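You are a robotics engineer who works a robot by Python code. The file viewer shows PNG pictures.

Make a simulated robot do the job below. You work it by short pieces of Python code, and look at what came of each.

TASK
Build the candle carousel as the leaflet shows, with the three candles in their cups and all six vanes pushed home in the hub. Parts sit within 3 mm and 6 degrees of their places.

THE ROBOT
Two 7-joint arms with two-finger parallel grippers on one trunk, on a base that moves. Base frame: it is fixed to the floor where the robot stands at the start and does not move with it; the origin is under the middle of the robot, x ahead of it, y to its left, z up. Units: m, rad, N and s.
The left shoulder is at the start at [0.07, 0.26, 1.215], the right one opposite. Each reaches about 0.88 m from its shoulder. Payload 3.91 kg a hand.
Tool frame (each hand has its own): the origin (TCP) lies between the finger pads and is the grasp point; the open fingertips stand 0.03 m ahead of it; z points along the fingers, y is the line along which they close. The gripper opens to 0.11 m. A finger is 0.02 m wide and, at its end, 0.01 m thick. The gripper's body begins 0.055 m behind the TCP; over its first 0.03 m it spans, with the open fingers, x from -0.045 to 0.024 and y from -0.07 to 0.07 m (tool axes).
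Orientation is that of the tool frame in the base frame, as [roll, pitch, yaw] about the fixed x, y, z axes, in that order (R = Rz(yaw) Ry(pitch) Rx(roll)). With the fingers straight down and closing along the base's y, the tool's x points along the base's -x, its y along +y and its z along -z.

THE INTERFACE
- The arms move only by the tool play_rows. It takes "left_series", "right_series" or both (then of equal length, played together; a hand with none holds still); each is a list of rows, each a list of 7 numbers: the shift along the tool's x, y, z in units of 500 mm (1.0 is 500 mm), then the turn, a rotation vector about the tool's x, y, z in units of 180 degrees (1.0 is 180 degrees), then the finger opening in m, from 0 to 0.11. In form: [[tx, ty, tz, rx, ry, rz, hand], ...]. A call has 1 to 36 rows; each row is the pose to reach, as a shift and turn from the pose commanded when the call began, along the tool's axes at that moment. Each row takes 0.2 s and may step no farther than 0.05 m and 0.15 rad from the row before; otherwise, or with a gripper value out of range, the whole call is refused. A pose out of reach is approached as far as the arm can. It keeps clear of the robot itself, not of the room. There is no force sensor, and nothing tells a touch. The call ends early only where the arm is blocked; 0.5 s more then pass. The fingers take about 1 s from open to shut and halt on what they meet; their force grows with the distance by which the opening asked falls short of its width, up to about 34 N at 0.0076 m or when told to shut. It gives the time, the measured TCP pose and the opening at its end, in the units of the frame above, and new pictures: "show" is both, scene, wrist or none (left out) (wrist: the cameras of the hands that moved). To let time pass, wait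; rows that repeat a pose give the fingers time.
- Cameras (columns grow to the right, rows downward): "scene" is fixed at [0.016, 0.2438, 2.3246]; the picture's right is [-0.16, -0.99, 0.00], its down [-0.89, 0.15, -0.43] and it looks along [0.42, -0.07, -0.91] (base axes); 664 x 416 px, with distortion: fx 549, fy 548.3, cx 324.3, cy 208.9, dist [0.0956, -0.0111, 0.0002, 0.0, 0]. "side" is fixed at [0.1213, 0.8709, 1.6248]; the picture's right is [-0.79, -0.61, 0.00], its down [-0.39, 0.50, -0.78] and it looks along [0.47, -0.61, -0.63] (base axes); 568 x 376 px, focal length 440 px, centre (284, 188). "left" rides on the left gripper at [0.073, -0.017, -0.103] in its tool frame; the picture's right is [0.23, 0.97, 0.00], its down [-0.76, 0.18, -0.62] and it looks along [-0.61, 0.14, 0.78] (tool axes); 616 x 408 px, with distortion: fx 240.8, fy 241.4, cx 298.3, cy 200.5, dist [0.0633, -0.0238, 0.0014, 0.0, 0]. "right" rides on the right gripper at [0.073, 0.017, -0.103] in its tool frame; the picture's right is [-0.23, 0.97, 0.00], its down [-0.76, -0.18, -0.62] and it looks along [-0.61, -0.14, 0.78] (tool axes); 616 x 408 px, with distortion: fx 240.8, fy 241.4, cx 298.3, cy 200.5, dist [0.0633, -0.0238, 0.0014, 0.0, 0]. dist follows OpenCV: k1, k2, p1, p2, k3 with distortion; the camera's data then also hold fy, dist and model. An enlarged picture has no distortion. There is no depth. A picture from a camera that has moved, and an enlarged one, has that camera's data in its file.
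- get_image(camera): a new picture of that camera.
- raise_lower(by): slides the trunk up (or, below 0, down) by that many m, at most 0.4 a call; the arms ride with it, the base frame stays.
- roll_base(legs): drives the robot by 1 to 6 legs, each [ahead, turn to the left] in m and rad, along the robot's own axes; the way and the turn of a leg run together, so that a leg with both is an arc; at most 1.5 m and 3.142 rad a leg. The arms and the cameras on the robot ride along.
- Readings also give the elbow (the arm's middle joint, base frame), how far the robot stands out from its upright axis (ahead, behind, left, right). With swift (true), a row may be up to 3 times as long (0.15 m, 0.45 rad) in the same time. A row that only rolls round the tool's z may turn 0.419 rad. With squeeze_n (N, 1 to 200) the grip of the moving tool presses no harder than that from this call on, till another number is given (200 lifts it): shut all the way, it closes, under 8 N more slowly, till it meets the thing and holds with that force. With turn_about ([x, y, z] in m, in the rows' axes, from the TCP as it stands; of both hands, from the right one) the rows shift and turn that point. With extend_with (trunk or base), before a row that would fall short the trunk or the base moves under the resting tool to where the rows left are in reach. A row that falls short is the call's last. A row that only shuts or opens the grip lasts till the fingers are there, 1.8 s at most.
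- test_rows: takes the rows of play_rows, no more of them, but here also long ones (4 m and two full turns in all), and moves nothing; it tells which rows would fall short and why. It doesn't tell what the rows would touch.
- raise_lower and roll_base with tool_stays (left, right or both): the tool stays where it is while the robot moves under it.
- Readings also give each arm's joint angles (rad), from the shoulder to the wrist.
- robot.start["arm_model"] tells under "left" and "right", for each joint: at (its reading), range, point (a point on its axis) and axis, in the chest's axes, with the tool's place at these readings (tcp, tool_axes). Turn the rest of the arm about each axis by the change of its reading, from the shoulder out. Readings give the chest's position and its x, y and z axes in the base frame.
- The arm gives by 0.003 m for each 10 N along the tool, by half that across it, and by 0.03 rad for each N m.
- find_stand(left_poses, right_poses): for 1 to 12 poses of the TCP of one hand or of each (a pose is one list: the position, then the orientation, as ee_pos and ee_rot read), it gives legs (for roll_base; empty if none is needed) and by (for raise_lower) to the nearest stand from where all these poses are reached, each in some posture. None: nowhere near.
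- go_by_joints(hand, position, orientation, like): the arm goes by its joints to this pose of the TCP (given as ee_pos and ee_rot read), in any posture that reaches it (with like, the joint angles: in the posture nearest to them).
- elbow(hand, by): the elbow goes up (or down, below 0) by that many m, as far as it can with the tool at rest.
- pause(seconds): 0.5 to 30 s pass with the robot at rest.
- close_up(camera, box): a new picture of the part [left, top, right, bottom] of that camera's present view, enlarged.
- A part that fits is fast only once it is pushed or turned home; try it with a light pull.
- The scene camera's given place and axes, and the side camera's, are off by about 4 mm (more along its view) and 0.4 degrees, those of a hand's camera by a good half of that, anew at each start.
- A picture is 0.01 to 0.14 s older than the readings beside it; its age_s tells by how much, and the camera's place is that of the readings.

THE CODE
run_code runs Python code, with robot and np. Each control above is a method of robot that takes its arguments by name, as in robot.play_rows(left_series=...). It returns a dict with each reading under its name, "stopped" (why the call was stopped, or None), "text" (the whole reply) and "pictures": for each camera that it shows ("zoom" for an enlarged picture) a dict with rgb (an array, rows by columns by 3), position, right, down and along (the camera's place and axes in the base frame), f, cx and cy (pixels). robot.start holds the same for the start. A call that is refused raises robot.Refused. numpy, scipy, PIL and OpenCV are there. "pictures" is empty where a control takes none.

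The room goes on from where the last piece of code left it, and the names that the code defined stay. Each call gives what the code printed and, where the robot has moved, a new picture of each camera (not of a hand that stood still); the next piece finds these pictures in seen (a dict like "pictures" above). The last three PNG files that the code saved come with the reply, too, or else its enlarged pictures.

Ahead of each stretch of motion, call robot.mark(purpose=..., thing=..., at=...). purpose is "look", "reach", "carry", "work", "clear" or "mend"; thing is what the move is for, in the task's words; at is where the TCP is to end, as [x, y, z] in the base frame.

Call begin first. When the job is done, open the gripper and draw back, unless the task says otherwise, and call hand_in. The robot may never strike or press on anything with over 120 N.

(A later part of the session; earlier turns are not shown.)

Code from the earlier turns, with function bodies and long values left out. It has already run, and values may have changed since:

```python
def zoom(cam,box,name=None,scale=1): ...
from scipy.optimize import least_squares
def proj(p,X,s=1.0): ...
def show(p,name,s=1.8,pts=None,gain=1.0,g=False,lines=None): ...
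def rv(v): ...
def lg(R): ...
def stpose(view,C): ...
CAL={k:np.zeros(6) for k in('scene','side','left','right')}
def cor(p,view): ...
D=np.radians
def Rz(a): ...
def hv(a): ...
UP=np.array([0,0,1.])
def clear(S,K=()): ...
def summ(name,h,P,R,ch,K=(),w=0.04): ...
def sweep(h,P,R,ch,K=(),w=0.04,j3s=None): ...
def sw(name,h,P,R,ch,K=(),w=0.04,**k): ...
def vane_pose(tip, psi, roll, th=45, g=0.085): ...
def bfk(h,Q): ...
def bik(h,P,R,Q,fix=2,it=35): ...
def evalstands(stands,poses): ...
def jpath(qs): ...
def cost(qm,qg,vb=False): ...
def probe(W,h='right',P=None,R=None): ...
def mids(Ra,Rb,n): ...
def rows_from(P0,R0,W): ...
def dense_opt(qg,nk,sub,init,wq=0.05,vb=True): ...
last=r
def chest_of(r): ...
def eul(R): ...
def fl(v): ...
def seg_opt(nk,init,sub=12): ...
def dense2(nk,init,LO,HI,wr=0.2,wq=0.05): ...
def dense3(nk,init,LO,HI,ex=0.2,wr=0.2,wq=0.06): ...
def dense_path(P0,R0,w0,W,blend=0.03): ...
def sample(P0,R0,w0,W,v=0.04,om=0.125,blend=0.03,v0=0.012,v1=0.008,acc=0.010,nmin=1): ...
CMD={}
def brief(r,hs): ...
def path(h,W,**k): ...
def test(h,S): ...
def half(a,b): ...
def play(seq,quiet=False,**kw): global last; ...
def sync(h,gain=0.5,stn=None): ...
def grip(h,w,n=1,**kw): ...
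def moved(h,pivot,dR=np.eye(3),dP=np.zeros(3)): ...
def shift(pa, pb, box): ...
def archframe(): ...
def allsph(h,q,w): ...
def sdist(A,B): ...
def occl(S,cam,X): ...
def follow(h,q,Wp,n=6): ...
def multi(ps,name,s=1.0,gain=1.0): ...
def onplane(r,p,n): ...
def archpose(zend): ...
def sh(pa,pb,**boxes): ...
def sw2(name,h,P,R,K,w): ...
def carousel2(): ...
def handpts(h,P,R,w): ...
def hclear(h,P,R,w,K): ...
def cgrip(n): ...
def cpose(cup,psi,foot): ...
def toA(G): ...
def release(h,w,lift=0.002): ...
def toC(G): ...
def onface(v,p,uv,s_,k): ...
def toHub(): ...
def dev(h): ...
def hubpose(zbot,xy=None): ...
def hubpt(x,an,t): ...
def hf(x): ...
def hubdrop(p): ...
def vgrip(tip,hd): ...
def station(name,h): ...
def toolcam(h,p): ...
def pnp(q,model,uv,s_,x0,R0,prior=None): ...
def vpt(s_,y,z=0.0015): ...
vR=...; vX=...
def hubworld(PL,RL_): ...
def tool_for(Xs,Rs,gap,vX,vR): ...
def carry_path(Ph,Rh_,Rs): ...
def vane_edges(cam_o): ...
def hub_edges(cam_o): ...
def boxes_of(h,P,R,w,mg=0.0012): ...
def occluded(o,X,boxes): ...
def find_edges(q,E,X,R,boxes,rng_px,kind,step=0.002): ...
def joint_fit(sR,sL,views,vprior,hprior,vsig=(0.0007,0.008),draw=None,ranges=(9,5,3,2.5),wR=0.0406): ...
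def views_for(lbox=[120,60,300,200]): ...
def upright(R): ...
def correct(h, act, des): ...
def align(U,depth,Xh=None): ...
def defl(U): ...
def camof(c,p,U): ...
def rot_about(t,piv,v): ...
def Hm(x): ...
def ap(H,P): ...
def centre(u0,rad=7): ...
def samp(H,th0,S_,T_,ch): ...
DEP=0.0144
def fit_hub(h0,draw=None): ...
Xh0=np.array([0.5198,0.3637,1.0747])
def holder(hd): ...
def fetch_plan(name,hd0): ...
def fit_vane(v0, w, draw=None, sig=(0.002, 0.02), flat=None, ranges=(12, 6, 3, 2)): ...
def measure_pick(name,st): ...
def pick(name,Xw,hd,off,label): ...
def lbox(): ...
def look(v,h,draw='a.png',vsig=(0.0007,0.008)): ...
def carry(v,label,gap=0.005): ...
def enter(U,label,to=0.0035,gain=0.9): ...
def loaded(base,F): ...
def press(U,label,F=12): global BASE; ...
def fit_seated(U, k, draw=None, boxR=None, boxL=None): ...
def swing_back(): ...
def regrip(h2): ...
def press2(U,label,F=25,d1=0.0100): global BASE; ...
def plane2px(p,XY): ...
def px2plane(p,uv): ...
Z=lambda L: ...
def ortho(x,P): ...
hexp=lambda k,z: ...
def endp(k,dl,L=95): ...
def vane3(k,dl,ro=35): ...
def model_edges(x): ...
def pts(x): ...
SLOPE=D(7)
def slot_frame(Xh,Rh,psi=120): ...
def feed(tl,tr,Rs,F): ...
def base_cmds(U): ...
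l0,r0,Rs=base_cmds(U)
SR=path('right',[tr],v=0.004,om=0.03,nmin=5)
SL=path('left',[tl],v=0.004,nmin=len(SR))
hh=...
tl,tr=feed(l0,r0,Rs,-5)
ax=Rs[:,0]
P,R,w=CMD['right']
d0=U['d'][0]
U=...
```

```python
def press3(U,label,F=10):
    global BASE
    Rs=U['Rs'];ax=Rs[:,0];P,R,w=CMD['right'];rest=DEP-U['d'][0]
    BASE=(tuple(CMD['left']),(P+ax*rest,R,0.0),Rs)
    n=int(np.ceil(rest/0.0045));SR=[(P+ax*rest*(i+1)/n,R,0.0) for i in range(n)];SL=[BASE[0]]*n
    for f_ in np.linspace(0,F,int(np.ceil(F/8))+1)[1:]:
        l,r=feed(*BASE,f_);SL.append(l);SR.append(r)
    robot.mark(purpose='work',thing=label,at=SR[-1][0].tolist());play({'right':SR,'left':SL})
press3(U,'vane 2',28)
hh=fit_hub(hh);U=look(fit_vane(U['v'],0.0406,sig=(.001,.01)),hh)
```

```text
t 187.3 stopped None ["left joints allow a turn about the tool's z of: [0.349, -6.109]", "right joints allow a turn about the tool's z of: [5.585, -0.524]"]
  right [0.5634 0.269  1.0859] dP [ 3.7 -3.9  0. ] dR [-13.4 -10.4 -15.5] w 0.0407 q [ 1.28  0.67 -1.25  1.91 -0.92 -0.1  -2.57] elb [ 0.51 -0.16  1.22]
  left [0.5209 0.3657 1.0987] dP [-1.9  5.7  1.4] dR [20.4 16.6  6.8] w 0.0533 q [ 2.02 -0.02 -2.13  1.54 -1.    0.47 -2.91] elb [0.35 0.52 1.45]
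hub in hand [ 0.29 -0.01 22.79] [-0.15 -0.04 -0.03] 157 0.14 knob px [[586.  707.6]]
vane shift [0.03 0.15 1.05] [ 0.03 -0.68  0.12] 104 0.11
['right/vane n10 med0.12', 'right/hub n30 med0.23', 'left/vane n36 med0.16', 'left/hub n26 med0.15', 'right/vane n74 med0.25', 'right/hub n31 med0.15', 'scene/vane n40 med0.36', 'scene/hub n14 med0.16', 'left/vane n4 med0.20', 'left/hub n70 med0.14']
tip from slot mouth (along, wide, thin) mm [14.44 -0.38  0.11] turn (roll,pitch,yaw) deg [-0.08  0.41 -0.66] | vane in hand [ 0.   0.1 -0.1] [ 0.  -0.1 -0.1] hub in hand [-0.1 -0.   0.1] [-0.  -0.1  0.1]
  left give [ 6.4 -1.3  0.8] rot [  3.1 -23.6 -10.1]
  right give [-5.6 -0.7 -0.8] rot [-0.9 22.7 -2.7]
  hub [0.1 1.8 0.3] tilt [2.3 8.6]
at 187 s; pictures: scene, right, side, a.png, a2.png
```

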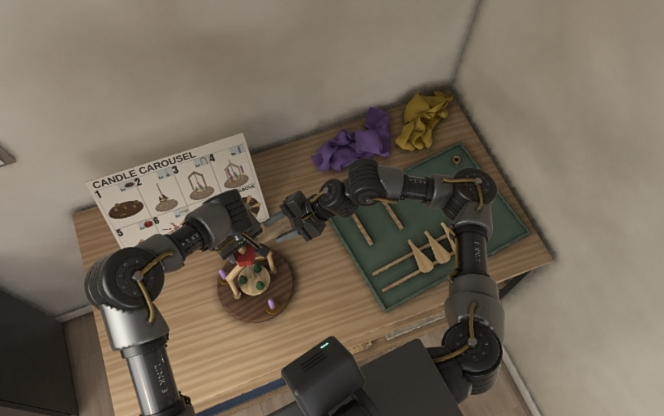

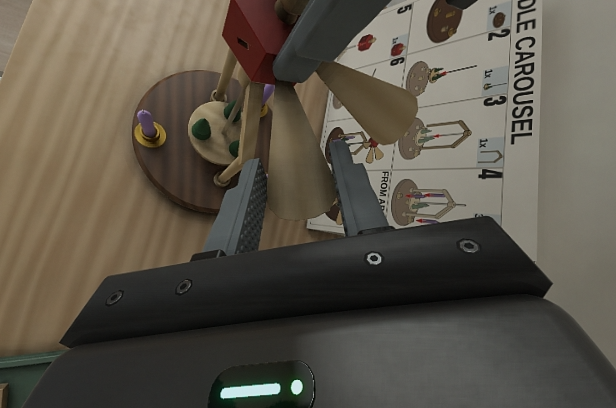

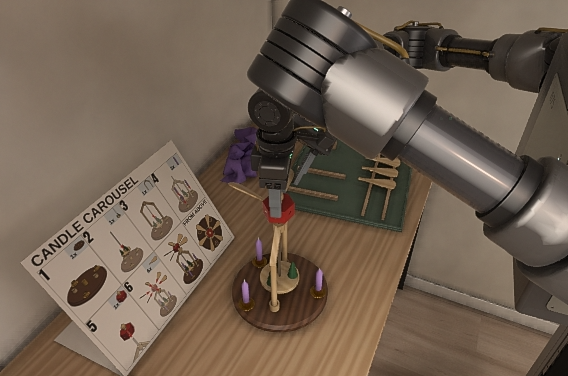

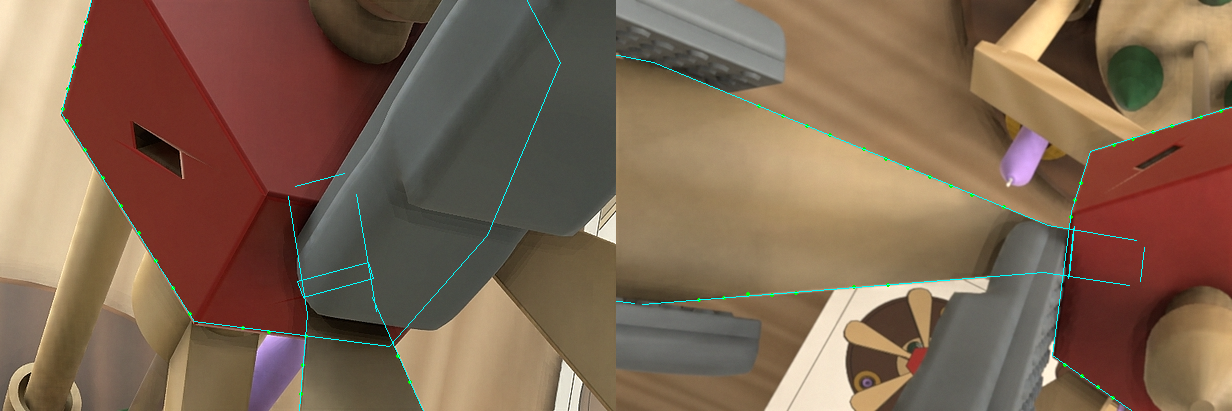

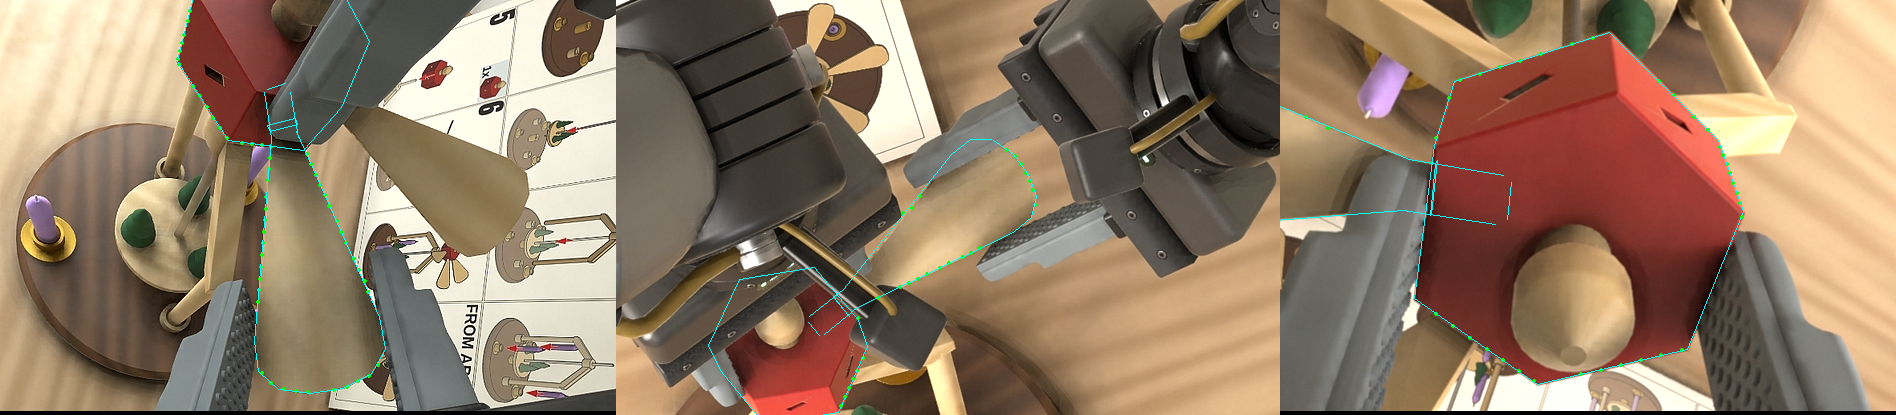

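```python
tl,tr=feed(*BASE,-4)
robot.mark(purpose='work',thing='vane 2',at=tr[0].tolist())
play({'right':path('right',[tr],v=0.004,nmin=3),'left':path('left',[tl],v=0.004,nmin=3)})
U=look(U['v'],hh,draw=None)
fit_seated(U,1,None,[290,30,440,160],None)
```

```text
t 188.2 stopped None ["left joints allow a turn about the tool's z of: [0.349, -6.109]", "right joints allow a turn about the tool's z of: [5.585, -0.524]"]
  right [0.5629 0.2679 1.086 ] dP [ 0.1  0.5 -0.6] dR [-0.8  0.2  1.3] w 0.0407 q [ 1.28  0.68 -1.25  1.91 -0.92 -0.09 -2.58] elb [ 0.51 -0.16  1.22]
  left [0.5195 0.3654 1.0971] dP [-0.1 -0.1  0.5] dR [-3.3  1.7  1.9] w 0.0533 q [ 2.03 -0.03 -2.13  1.54 -1.01  0.48 -2.91] elb [0.35 0.52 1.45]
['right/vane n9 med0.16', 'right/hub n29 med0.22', 'left/vane n41 med0.17', 'left/hub n25 med0.20', 'right/vane n69 med0.11', 'right/hub n33 med0.15', 'scene/vane n41 med0.28', 'scene/hub n14 med0.28', 'left/vane n7 med0.22', 'left/hub n64 med0.17']
tip from slot mouth (along, wide, thin) mm [14.31 -0.39  0.21] turn (roll,pitch,yaw) deg [0.03 0.09 0.1 ] | vane in hand [ 0.1  0.  -0.2] [-0.  -0.1 -0. ] hub in hand [-0.1 -0.1  0.1] [-0.1 -0.1  0.1]
  left give [-0.3 -0.1  1.1] rot [2.7 1.  1.2]
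  right give [ 0.6 -0.1 -1.5] rot [-0.4  0.7  1.7]
  hub [-0.7  1.1 -0. ] tilt [ 5.2 -0.2]
seated vane 1 depth,wide,thin [19.14 -1.63  0.35] turn [-3.52  2.97 -2.78] [46] 0.08
at 188 s; pictures: scene, side, 561_zoom.png, 562_zoom.png, 563_zoom.png
```

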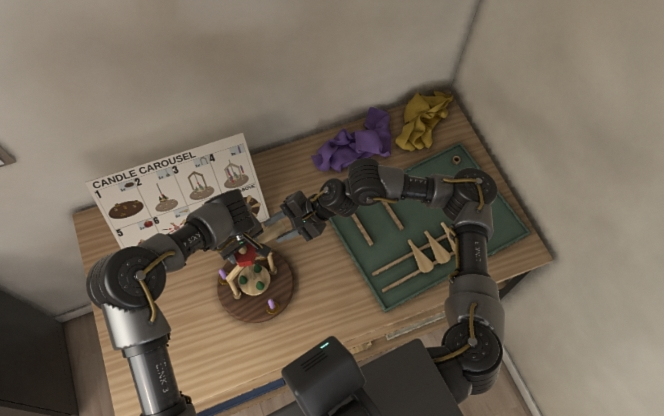

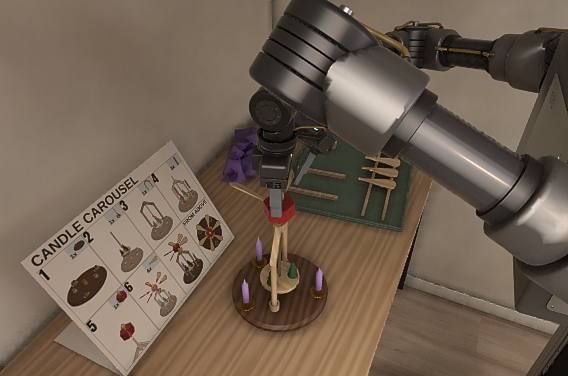

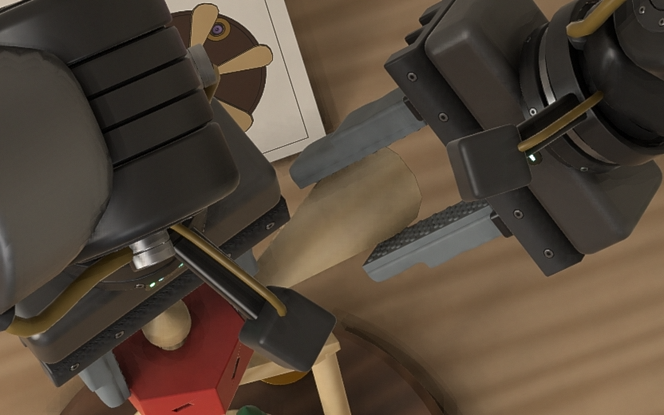

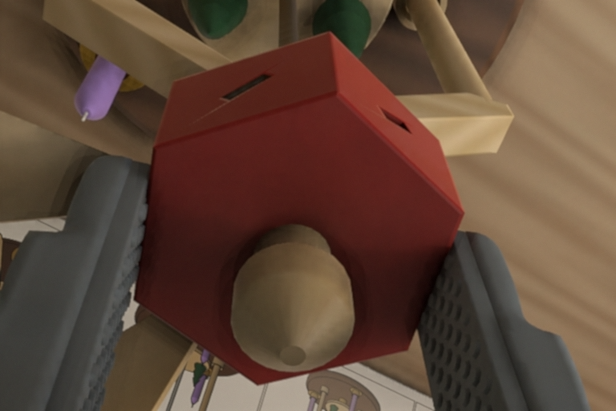

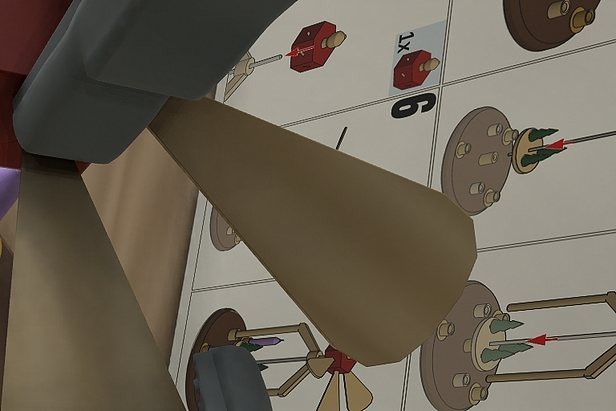

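```python
ax=U['Rs'][:,0];P,R,w=CMD['right']
robot.mark(purpose='work',thing='vane 2',at=(P-ax*0.002).tolist())
play({'right':[(P-ax*0.001,R,w),(P-ax*0.002,R,w)]})
U=look(U['v'],hh,draw=None)
```

```text
t 188.6 stopped None ["right joints allow a turn about the tool's z of: [5.585, -0.524]"]
  right [0.5648 0.2655 1.0852] dP [ 1.  -0.2 -1.7] dR [-2.6 -1.   0.8] w 0.0407 q [ 1.28  0.68 -1.25  1.91 -0.92 -0.08 -2.58] elb [ 0.51 -0.16  1.22]
['right/vane n11 med0.09', 'right/hub n28 med0.33', 'left/vane n43 med0.18', 'left/hub n29 med0.18', 'right/vane n71 med0.20', 'right/hub n33 med0.16', 'scene/vane n42 med0.14', 'scene/hub n15 med0.32', 'left/vane n6 med0.25', 'left/hub n68 med0.19']
tip from slot mouth (along, wide, thin) mm [13.54 -0.39  0.34] turn (roll,pitch,yaw) deg [ 0.14 -0.02  0.09] | vane in hand [ 0.  -0.   0.1] [ 0. -0.  0.] hub in hand [-0.1 -0.1  0.1] [-0.  -0.1  0.2]
  left give [-1.3 -0.   0.7] rot [1.6 3.2 2.5]
  right give [ 0.6 -0.2 -1.6] rot [0.3 1.9 3.1]
  hub [ 0.   0.2 -0.3] tilt [2.8 2.3]
at 189 s; pictures: scene, side, 570_zoom.png, 571_zoom.png, 572_zoom.png
```

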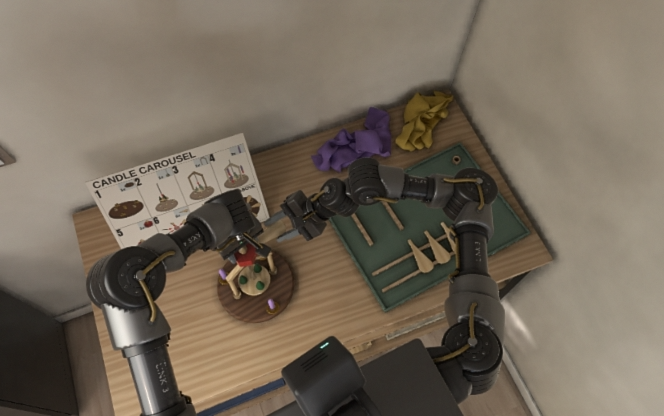

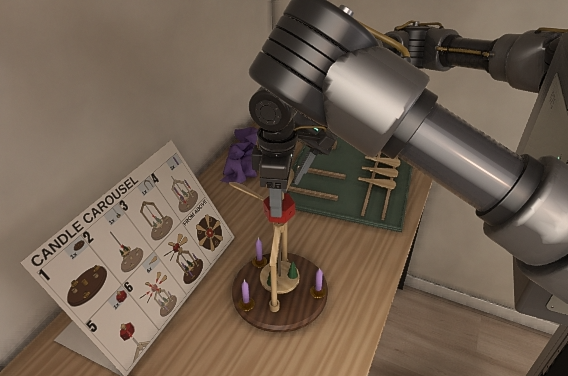

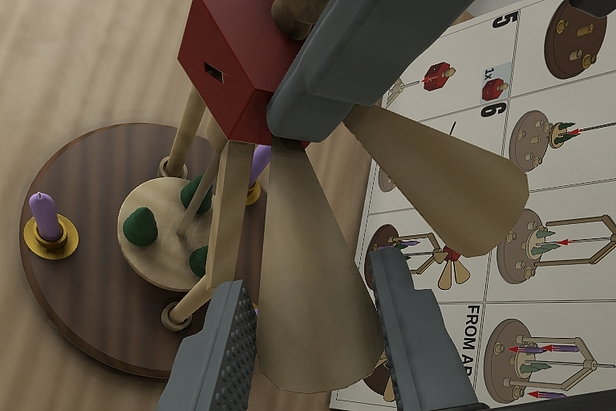

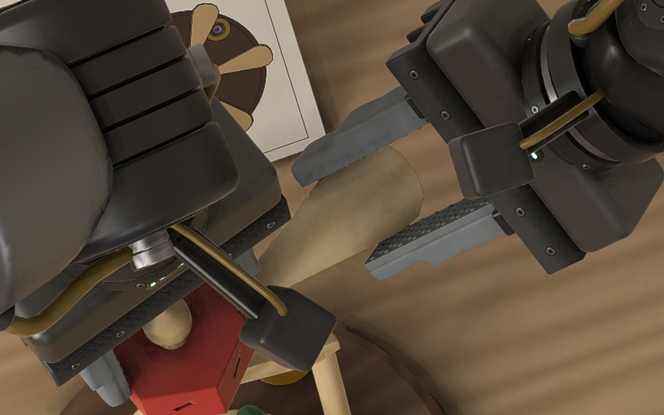

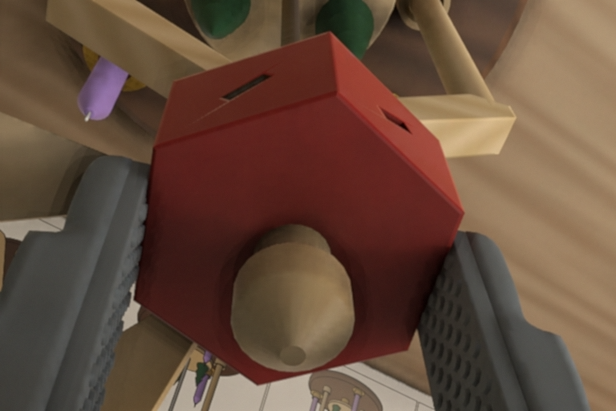

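```python
tl,tr=feed(*BASE,4)
robot.mark(purpose='work',thing='vane 2',at=tr[0].tolist())
play({'right':path('right',[tr],v=0.004,nmin=2),'left':path('left',[tl],v=0.004,nmin=2)})
U=look(U['v'],hh,draw=None)
if U['d'][0]>0.0141:
    robot.mark(purpose='clear',thing='vane 2',at=CMD['right'][0].tolist());grip('right',0.049)
def fit_seated(k,boxR=None,boxL=None,draw=None,extra=(),U_=None,x0=None):
    # pose of a seated vane (k steps of 60 deg on from the working slot) against its slot
    if U_ is None:
        station('Lt','left');station('Rt','right');U_=dict(left=stpose('Lt',CAL),right=stpose('Rt',CAL));U_['hub']=(U_['left'][0]+U_['left'][1]@hh[0],U_['left'][1]@hh[1])
    Xs,Rs=slot_frame(*U_['hub'],120+60*k);x=np.array([0,0,0,0,D(-3.3),D(-2.2)]) if x0 is None else x0.copy()
    def un(x):
        R=Rs@rv(x[3:]);return Xs+Rs@(np.array([0.007,0,0])+x[:3])+R[:,0]*(DEP-0.007),R
    vw=[camof(c,zoom(c,b),U_) for c,b in(('right',boxR),('left',boxL)) if b]+[cor(zoom(c,b),c) for c,b in extra]
    bx=boxes_of('right',*U_['right'],last['right_width'])+boxes_of('left',*U_['left'],last['left_width'])+[(*U_['hub'],np.array([-.027,-.027,-.031]),np.array([.027,.027,.001]))]
    for rg in(14,8,4,2):
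        X,R=un(x);M=[]
        for q in vw:
            m_=find_edges(q,vane_edges(R.T@(q['position']-X)),X,R,bx,rg,'vane')
            if len(m_): M.append((q,*[np.array(z) for z in zip(*m_)]))
        f=lambda x:np.concatenate([((proj(q,un(x)[0]+Pm@un(x)[1].T)-uv_)*nn).sum(1) for q,Pm,uv_,nn in M]+[x/np.array([.003,.0004,.0003,.04,.06,.06])])
        s=least_squares(f,x,x_scale=.001,loss='soft_l1',f_scale=.4);x=s.x
    print('seated vane',k,'depth,wide,thin',(x[:3]*1000+[DEP*1000,0,0]).round(2),'turn',np.degrees(x[3:]).round(2),[len(m[1]) for m in M],np.median(np.abs(s.fun[:-6])).round(2))
    X,R=un(x)
    if draw: multi([show(q,None,1.0,lines=[proj(q,X+np.array(e_)@R.T) for e_ in vane_edges(R.T@(q['position']-X))],gain=1.5) for q in vw],draw)
    return x
fit_seated(0,[225,40,395,235],[70,65,270,175],'a.png');fit_seated(1,[290,30,440,160],None,'b.png')
```

```text
t 189.5 stopped None ["left joints allow a turn about the tool's z of: [0.349, -6.109]", "right joints allow a turn about the tool's z of: [5.585, -0.524]"]
  right [0.563  0.2687 1.0868] dP [ 1.  -0.1  0.4] dR [-8.9 -5.9 -7.1] w 0.0407 q [ 1.29  0.67 -1.25  1.91 -0.92 -0.09 -2.57] elb [ 0.51 -0.16  1.22]
  left [0.5192 0.3664 1.0985] dP [-1.2  2.3  1.7] dR [0.6 0.4 1.9] w 0.0533 q [ 2.03 -0.02 -2.13  1.54 -1.01  0.47 -2.91] elb [0.35 0.52 1.45]
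['right/vane n9 med0.05', 'right/hub n28 med0.25', 'left/vane n39 med0.18', 'left/hub n24 med0.15', 'right/vane n72 med0.22', 'right/hub n32 med0.20', 'scene/vane n45 med0.43', 'scene/hub n15 med0.36', 'left/vane n4 med0.17', 'left/hub n68 med0.16']
tip from slot mouth (along, wide, thin) mm [14.4  -0.42  0.48] turn (roll,pitch,yaw) deg [ 0.26  0.19 -0.02] | vane in hand [-0.2  0.   0.2] [ 0.  -0.1 -0. ] hub in hand [-0.1 -0.1  0.1] [-0.1 -0.2  0.1]
  left give [ 1.4 -1.   1. ] rot [-1.1 -1.2 -0.4]
  right give [-0.9 -1.2 -0.3] rot [ 0.2 12.3  2.7]
  hub [-0.   1.6  0.3] tilt [-0.2  3.4]
t 190.2 stopped None ["right joints allow a turn about the tool's z of: [5.585, -0.524]"]
  right [0.5622 0.2694 1.0863] dP [ 0.2  0.6 -0.1] dR [-1.5 -2.2  1.5] w 0.0487 q [ 1.28  0.67 -1.25  1.91 -0.92 -0.09 -2.58] elb [ 0.51 -0.16  1.22]
seated vane 0 depth,wide,thin [14.1  -0.18  0.11] turn [ 0.26 -3.56 -0.76] [85, 68] 0.44
seated vane 1 depth,wide,thin [13.99  0.13 -0.06] turn [ 1.4  -3.83 -2.24] [83] 0.09
at 190 s; pictures: scene, right, side, a.png, b.png
```

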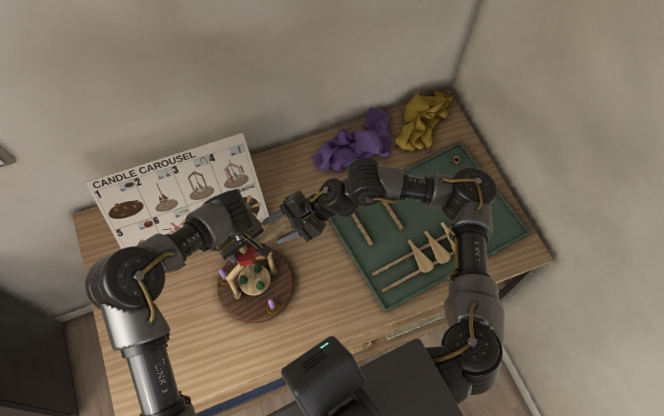

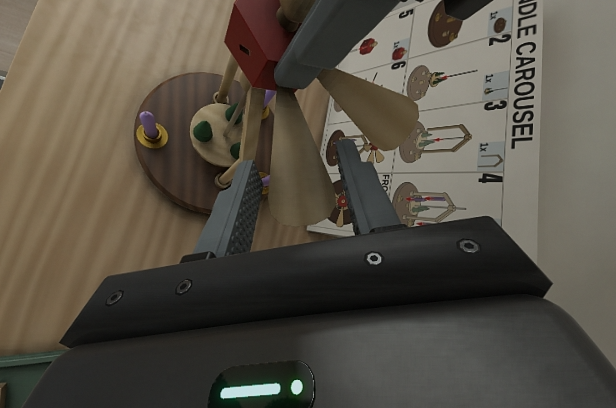

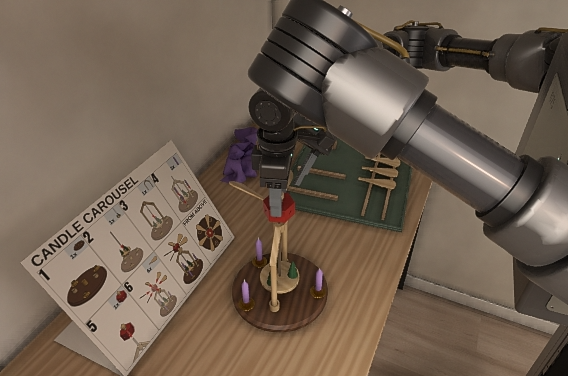

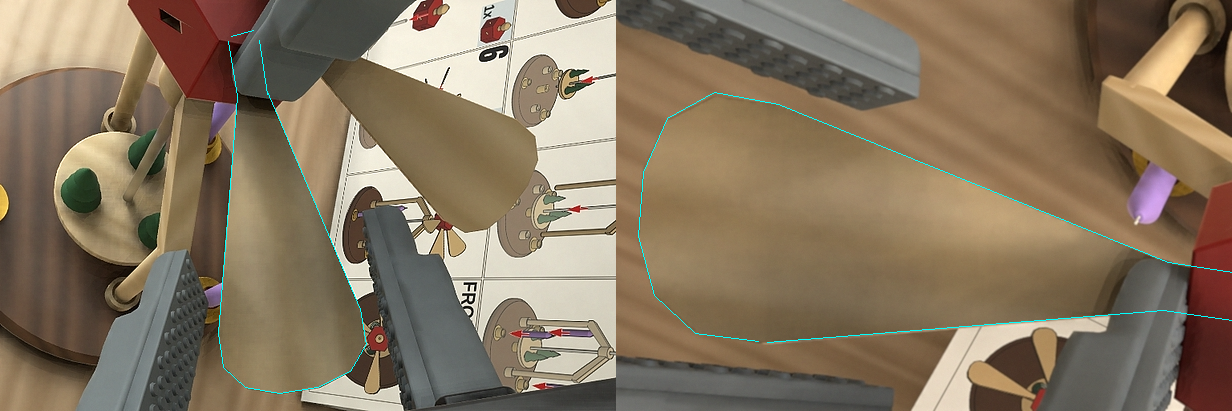

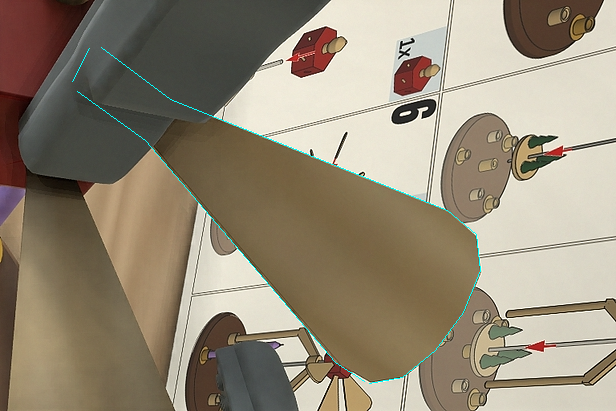

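```python
for hd_ in(270,330,30,90):
    Pl,Rl,_=holder(hd_);Xs,Rs=slot_frame(Xh0,Rz(hd_));Pr,Rr=tool_for(Xs,Rs,-0.017,vX,vR)
    A_,GA=handpts('left',Pl,Rl,0.053);B_,GB=handpts('right',Pr,Rr,0.049)
    dd=np.linalg.norm(A_[:,None,:3]-B_[None,:,:3],axis=2)-A_[:,None,3]-B_[None,:,3];i,j=np.unravel_index(dd.argmin(),dd.shape)
    print(hd_,dd.min().round(4),GA[i].round(3),GB[j].round(3))
OFFL=np.array([0.0003,0.0000,-0.0009])
def fetch(name,hd0,label):
    global hh
    GV,RV,preV,S,SL=fetch_plan(name,hd0)
    if not(test('right',S) and test('left',SL)): return None
    robot.mark(purpose='reach',thing=label+' (left hand turns the hub to the next slot)',at=preV.tolist())
    play({'right':S,'left':SL})
    hh=fit_hub(hh);station('Lf','left');PL,RL_=stpose('Lf',CAL);print('hub',(PL+RL_@hh[0]-Xh0)*1000,(RL_@hh[1])[:,2])
    station('Rf','right');return measure_pick(name,'Rf')
mp=fetch('V4',210,'vane 3')
```

```text
270 0.0179 [ 0.08  -0.019 -0.111  0.02 ] [ 0.08   0.019 -0.111  0.02 ]
330 0.0526 [ 0.024  0.052 -0.11   0.001] [ 0.08   0.019 -0.111  0.02 ]
30 0.0384 [ 0.01   0.041 -0.004  0.   ] [0.01  0.034 0.027 0.   ]
90 0.0476 [-0.01   0.041 -0.004  0.   ] [0.01  0.034 0.027 0.   ]
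every row is in reach
every row is in reach
t 195.2 stopped None ["left joints allow a turn about the tool's z of: [1.396, -4.887]", "right joints allow a turn about the tool's z of: [4.887, -0.873]"]
  right [ 0.4821 -0.1276  0.8615] dP [ 0.3 -0.3 -0.9] dR [-1.2  2.1  7.4] w 0.0487 q [ 0.27  1.39 -1.48  2.15  0.54 -0.65 -1.99] elb [ 0.29 -0.39  1.2 ]
  left [0.5203 0.3628 1.0993] dP [ 0.3 -1.2  2.7] dR [-3.8  2.3 -3.9] w 0.0533 q [ 1.94  0.01 -1.96  1.51 -1.2   0.39 -1.94] elb [0.36 0.54 1.42]
hub in hand [ 0.24 -0.03 22.56] [ 0.2  -0.19 -0.15] 150 0.15 knob px [[587.6 711. ]]
hub [-0.0457 -1.4213  1.272 ] [-0.0049  0.005   1.    ]
vane shift [ 0.05 -0.48  0.14] [-0.01 -0.47  0.25] 147 0.08
[ 0.5779 -0.0945  0.8214] 19.401409004714242 hand vs cmd [ 1.1547 -0.729  -0.649 ]
at 195 s; pictures: scene, right, left, side, a.png
```

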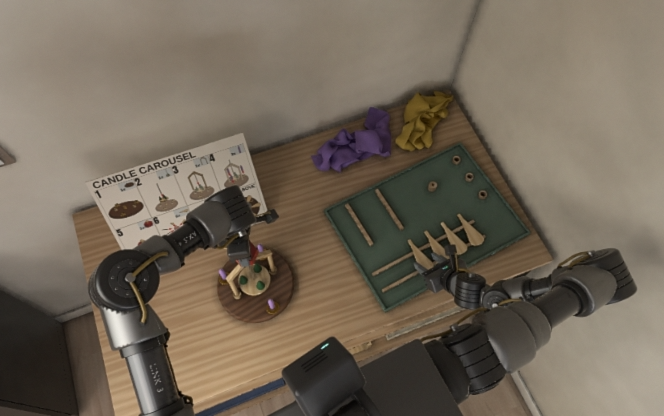

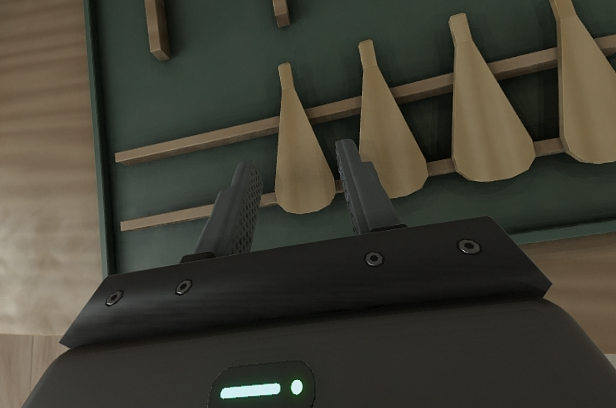

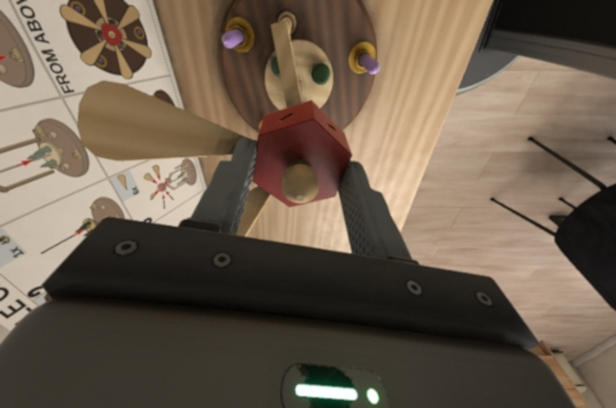

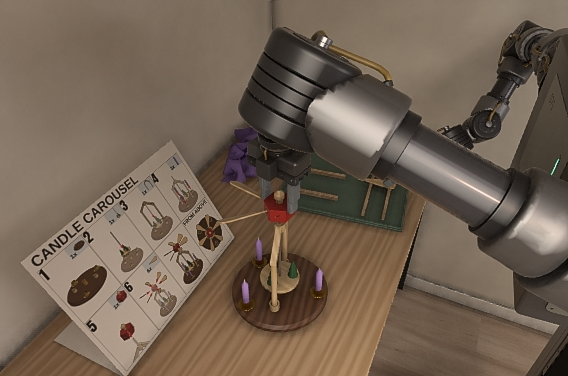

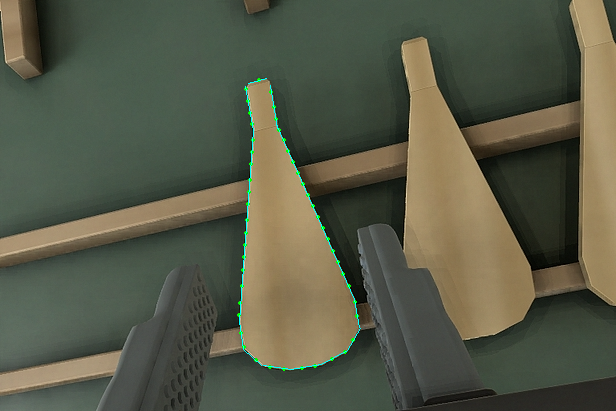

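```python
def pick_carry(name,mp,label):
    global U
    if not pick(name,*mp,label): return
    if not 0.0395<last['right_width']<0.0415: print('width!');return
    v=fit_vane((vX,vR),0.0406)
    if carry(v,label):
        v=fit_vane(v,0.0406);U=look(v,hh)
OFFR=np.array([0.0002,0.0005,-0.0002])
pick_carry('V4',mp,'vane 3')
```

```text
t 196.4 stopped None ["right joints allow a turn about the tool's z of: [4.887, -1.047]"]
  right [ 0.4881 -0.126   0.8394] dP [ 0.8 -0.2 -1. ] dR [0.3 0.5 1.8] w 0.0487 q [ 0.26  1.33 -1.48  2.09  0.54 -0.63 -1.98] elb [ 0.29 -0.38  1.18]
t 197.3 stopped None ["right joints allow a turn about the tool's z of: [4.887, -1.047]"]
  right [ 0.4882 -0.1263  0.8392] dP [ 0.9 -0.5 -1.2] dR [0.9 0.8 2.5] w 0.0407 q [ 0.26  1.33 -1.48  2.08  0.54 -0.63 -1.98] elb [ 0.29 -0.38  1.19]
vane shift [ 0.03 -0.75  1.28] [ 0.19 -0.25 -0.45] 121 0.1
every row is in reach
t 202.1 stopped None ["right joints allow a turn about the tool's z of: [5.585, -0.349]"]
  right [0.5727 0.2499 1.0905] dP [0.7 1.4 0.5] dR [-2.  -3.2  1.9] w 0.0407 q [ 1.32  0.71 -1.26  1.92 -0.94 -0.08 -2.57] elb [ 0.51 -0.17  1.23]
vane shift [ 0.11 -0.12 -0.09] [-0.03  0.25 -0.06] 116 0.12
['right/vane n32 med0.21', 'right/hub n30 med0.25', 'left/vane n40 med0.36', 'left/hub n38 med0.08', 'right/vane n89 med0.21', 'right/hub n35 med0.36', 'scene/vane n77 med0.17', 'scene/hub n41 med0.13', 'left/vane n9 med0.52', 'left/hub n64 med0.20']
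tip from slot mouth (along, wide, thin) mm [-4.89 -0.57  0.1 ] turn (roll,pitch,yaw) deg [-0.37  0.82 -0.15] | vane in hand [-0.3  0.1  0.1] [-0.   0.4 -0.1] hub in hand [-0.2 -0.   0.2] [-0.1 -0.2  0.2]
  left give [-1.1 -0.   1.8] rot [ 2.9  3.8 -2.4]
  right give [ 0.8 -0.8 -0. ] rot [-2.9  3.   3.7]
  hub [-0.1 -1.1  0.8] tilt [-3.3  8.9]
at 202 s; pictures: scene, right, side, a.png, a2.png
```

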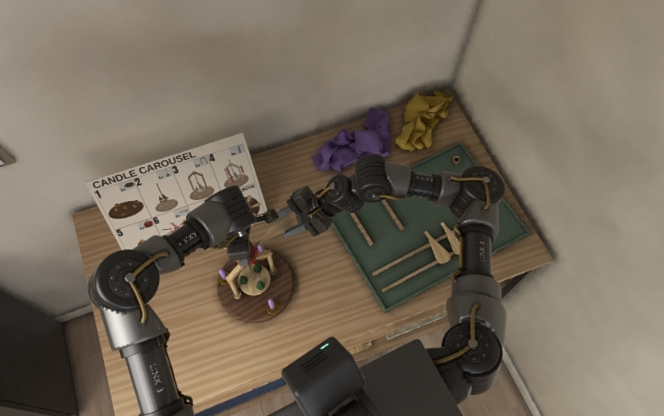

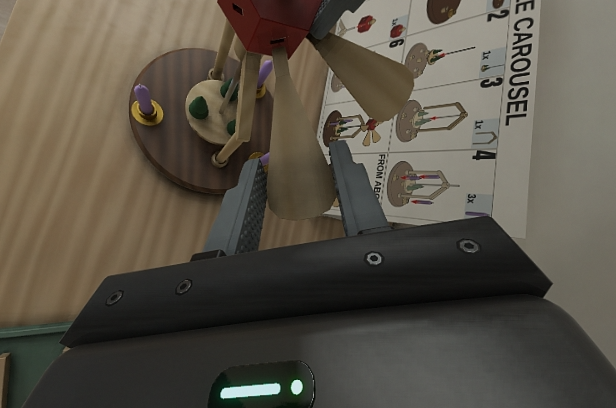

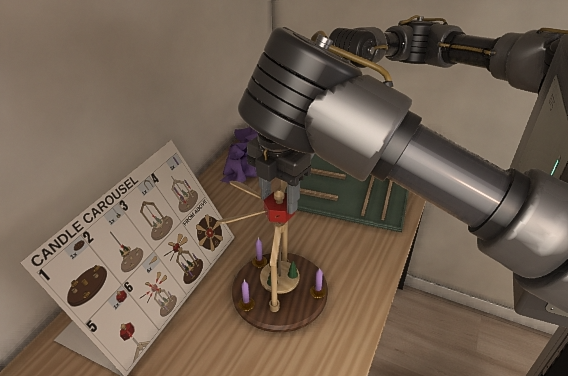

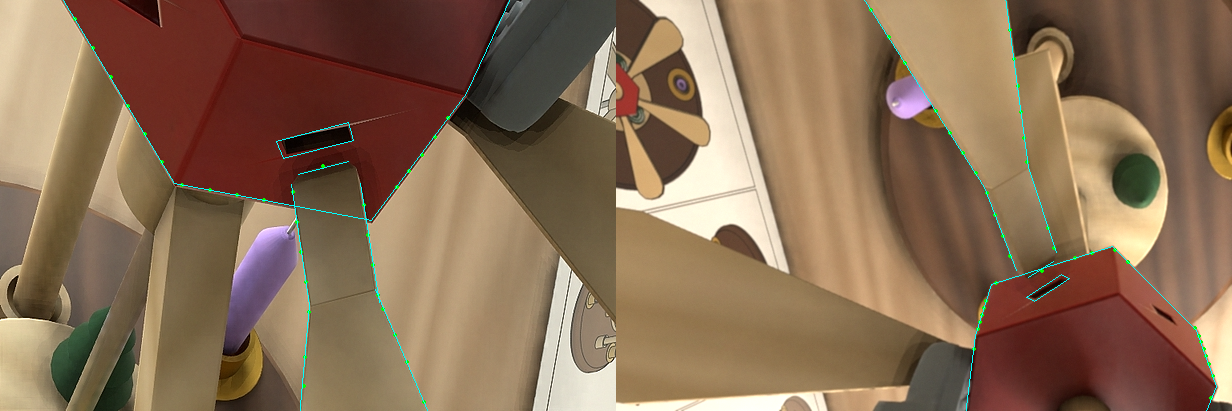

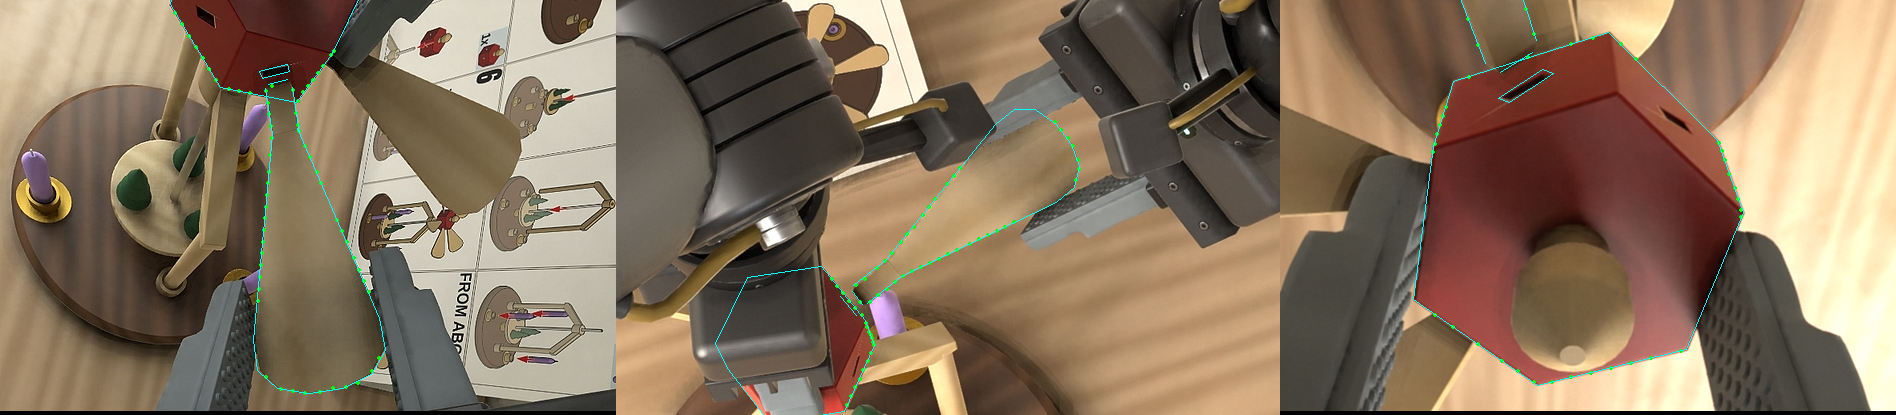

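```python
def insert(label,F=6):
    global U,hh
    enter(U,label,gain=0.8);U=look(U['v'],hh,draw=None)
    if U['d'][0]<0.002: print('not entered');return False
    press3(U,label,F);hh=fit_hub(hh);U=look(U['v'],hh);return True
insert('vane 3')
```

```text
t 202.9 stopped None ["right joints allow a turn about the tool's z of: [5.585, -0.349]"]
  right [0.5688 0.2547 1.0875] dP [ 0.1 -1.  -0.2] dR [-1.3 -1.  -0. ] w 0.0407 q [ 1.31  0.7  -1.26  1.91 -0.94 -0.08 -2.57] elb [ 0.51 -0.16  1.23]
['right/vane n24 med0.15', 'right/hub n28 med0.23', 'left/vane n40 med0.21', 'left/hub n43 med0.15', 'right/vane n82 med0.15', 'right/hub n40 med0.35', 'scene/vane n71 med0.19', 'scene/hub n38 med0.28', 'left/vane n6 med0.74', 'left/hub n63 med0.20']
tip from slot mouth (along, wide, thin) mm [ 2.5   0.35 -0.38] turn (roll,pitch,yaw) deg [0.23 0.34 0.05] | vane in hand [-0.1 -0.   0.1] [0.1 0.2 0.1] hub in hand [-0.2 -0.   0.2] [-0.2 -0.2  0.2]
  left give [-1.   0.4  2.1] rot [ 3.1  2.1 -3.9]
  right give [-0.   0.3 -0. ] rot [-0.5  3.2  1.3]
  hub [-0.6 -1.3  0.8] tilt [-1.1  6.5]
t 204.1 stopped None ["left joints allow a turn about the tool's z of: [1.396, -4.887]", "right joints allow a turn about the tool's z of: [5.585, -0.524]"]
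  right [0.5629 0.2657 1.0846] dP [ 0.6 -1.3 -1.5] dR [-6.7 -3.3 -5.9] w 0.0407 q [ 1.31  0.67 -1.26  1.92 -0.94 -0.11 -2.54] elb [ 0.51 -0.16  1.23]
  left [0.5201 0.3631 1.0994] dP [-0.5  0.1  2.7] dR [-1.1  6.6 -0.9] w 0.0533 q [ 1.94  0.01 -1.96  1.51 -1.2   0.4  -1.95] elb [0.36 0.53 1.43]
hub in hand [ 0.27 -0.06 22.53] [ 0.09 -0.16 -0.3 ] 151 0.26 knob px [[586.6 710.6]]
['right/vane n15 med0.18', 'right/hub n42 med0.60', 'left/vane n39 med0.15', 'left/hub n38 med0.15', 'right/vane n71 med0.16', 'right/hub n52 med0.24', 'scene/vane n63 med0.14', 'scene/hub n36 med0.18', 'left/vane n7 med0.13', 'left/hub n63 med0.19']
tip from slot mouth (along, wide, thin) mm [14.51 -0.17 -0.11] turn (roll,pitch,yaw) deg [ 0.08  0.34 -0.15] | vane in hand [ 0.3 -0.  -0.3] [ 0.1 -0.1  0. ] hub in hand [-0.2 -0.   0.2] [-0.1 -0.2  0.2]
  left give [0.7 0.4 1.6] rot [ 6.3 -1.1 -4.1]
  right give [-0.6  0.1 -0.3] rot [ 0.4  9.3 -1.1]
  hub [-0.6 -0.8  0.2] tilt [ 1.6 11.4]
at 204 s; pictures: scene, right, side, a.png, a2.png
```

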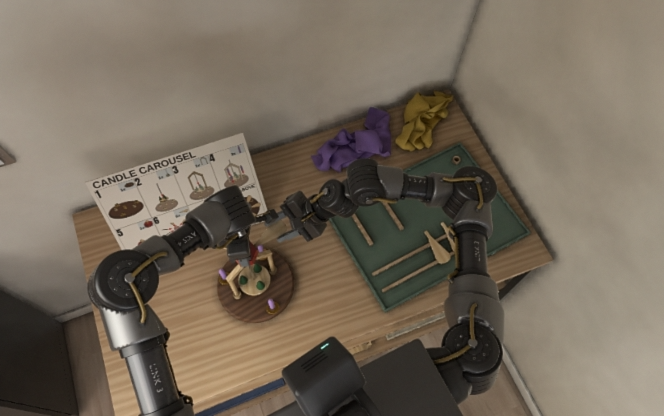

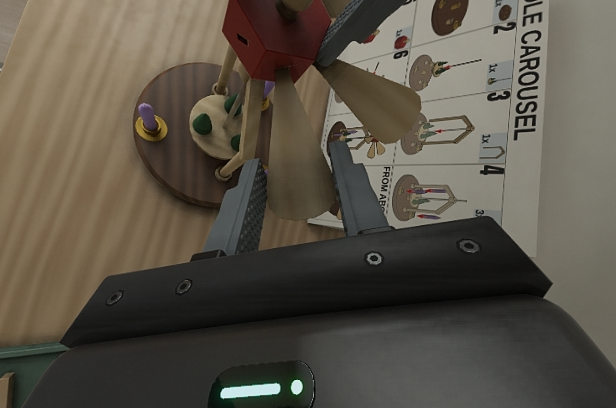

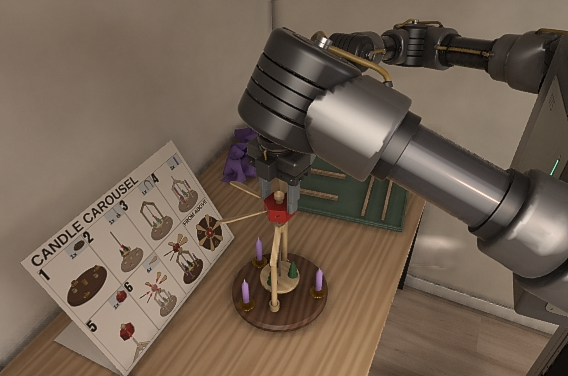

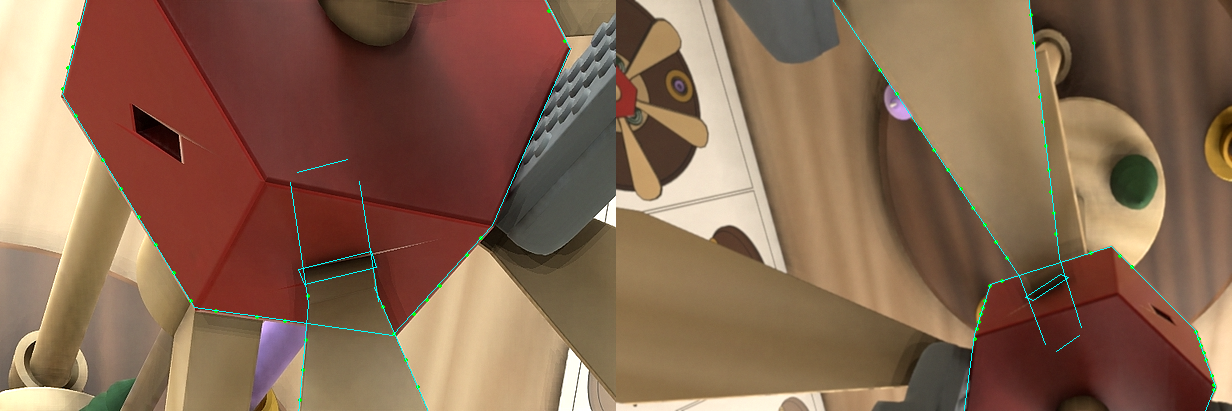

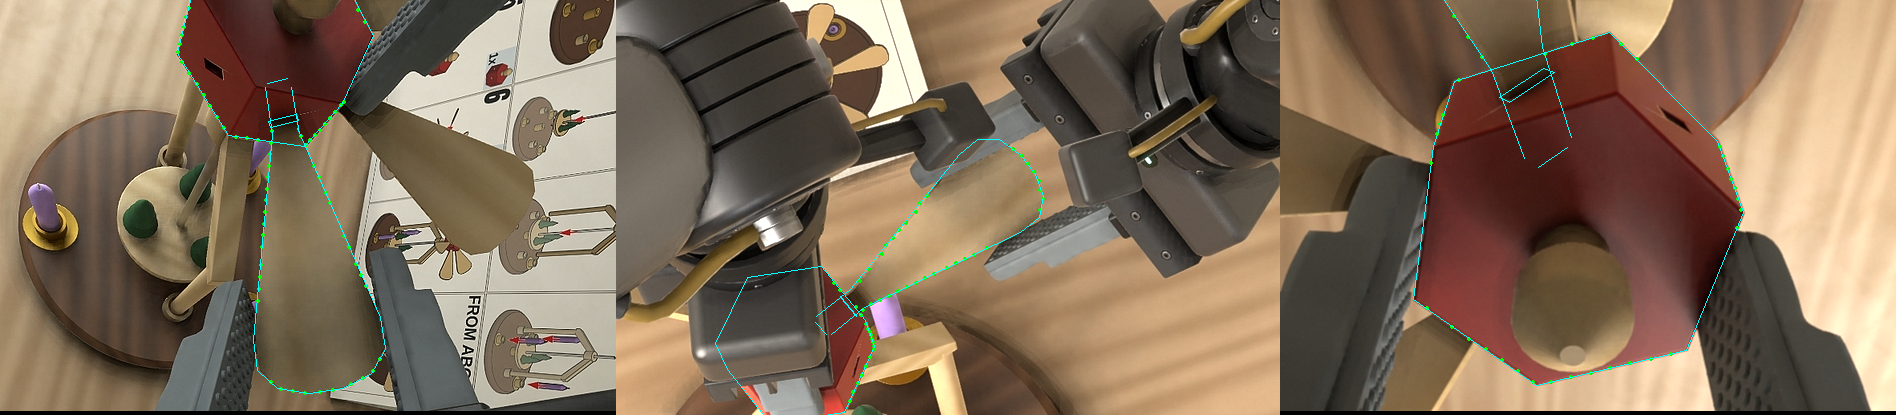

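```python
def plan_clear(S,SL):
    SL=SL+[SL[-1]]*(len(S)-len(SL));m=9
    for a,b in zip(S,SL):
        m=min(m,sdist(handpts('right',a[0],a[1],0.049)[0],handpts('left',b[0],b[1],0.053)[0]))
    return m
def let_go(label):
    robot.mark(purpose='clear',thing=label,at=CMD['right'][0].tolist());grip('right',0.049);assert last['right_width']>0.047
_,_,_,S,SL=fetch_plan('V3',270);c=plan_clear(S,SL);print('hands clear by',c)
if c>0.012:
    let_go('vane 3');fit_seated(0,[225,40,395,235],lbox(),'b.png')
    mp=fetch('V3',270,'vane 4')
```

```text
hands clear by 0.025187600329299637
t 205.1 stopped None ["right joints allow a turn about the tool's z of: [5.585, -0.524]"]
  right [0.5624 0.2673 1.0852] dP [ 0.1  0.3 -0.9] dR [ 2.9 -4.6  1.3] w 0.0487 q [ 1.3   0.67 -1.26  1.92 -0.93 -0.1  -2.56] elb [ 0.51 -0.16  1.22]
seated vane 0 depth,wide,thin [13.23  0.89 -1.51] turn [ 7.55 -3.55 -0.23] [86, 27] 0.36
every row is in reach
every row is in reach
t 210.0 stopped None ["left joints allow a turn about the tool's z of: [2.443, -3.84]", "right joints allow a turn about the tool's z of: [4.712, -1.047]"]
  right [ 0.5021 -0.181   0.862 ] dP [ 1.4  0.3 -0.4] dR [-1.5  3.1  0.7] w 0.0487 q [ 0.28  1.47 -1.47  2.04  0.46 -0.5  -1.85] elb [ 0.29 -0.39  1.23]
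  left [0.5198 0.3631 1.0982] dP [-0.1 -0.7  1.9] dR [-3.2  3.1  0.2] w 0.0533 q [ 1.92  0.01 -1.93  1.49 -1.24  0.38 -0.91] elb [0.36 0.54 1.42]
hub in hand [ 0.43 -0.15 22.01] [ 0.26 -0.18 -0.58] 121 0.39 knob px [[587.1 713.3]]
hub [ 0.4256 -0.8489  1.371 ] [0.0008 0.0002 1.    ]
vane shift [0.02 0.86 0.52] [-0.   -0.42  0.87] 150 0.09
[ 0.5966 -0.1482  0.8218] 19.37300411888561 hand vs cmd [ 1.1532  0.1311 -0.3601]
at 210 s; pictures: scene, right, left, side, b.png, a.png
```

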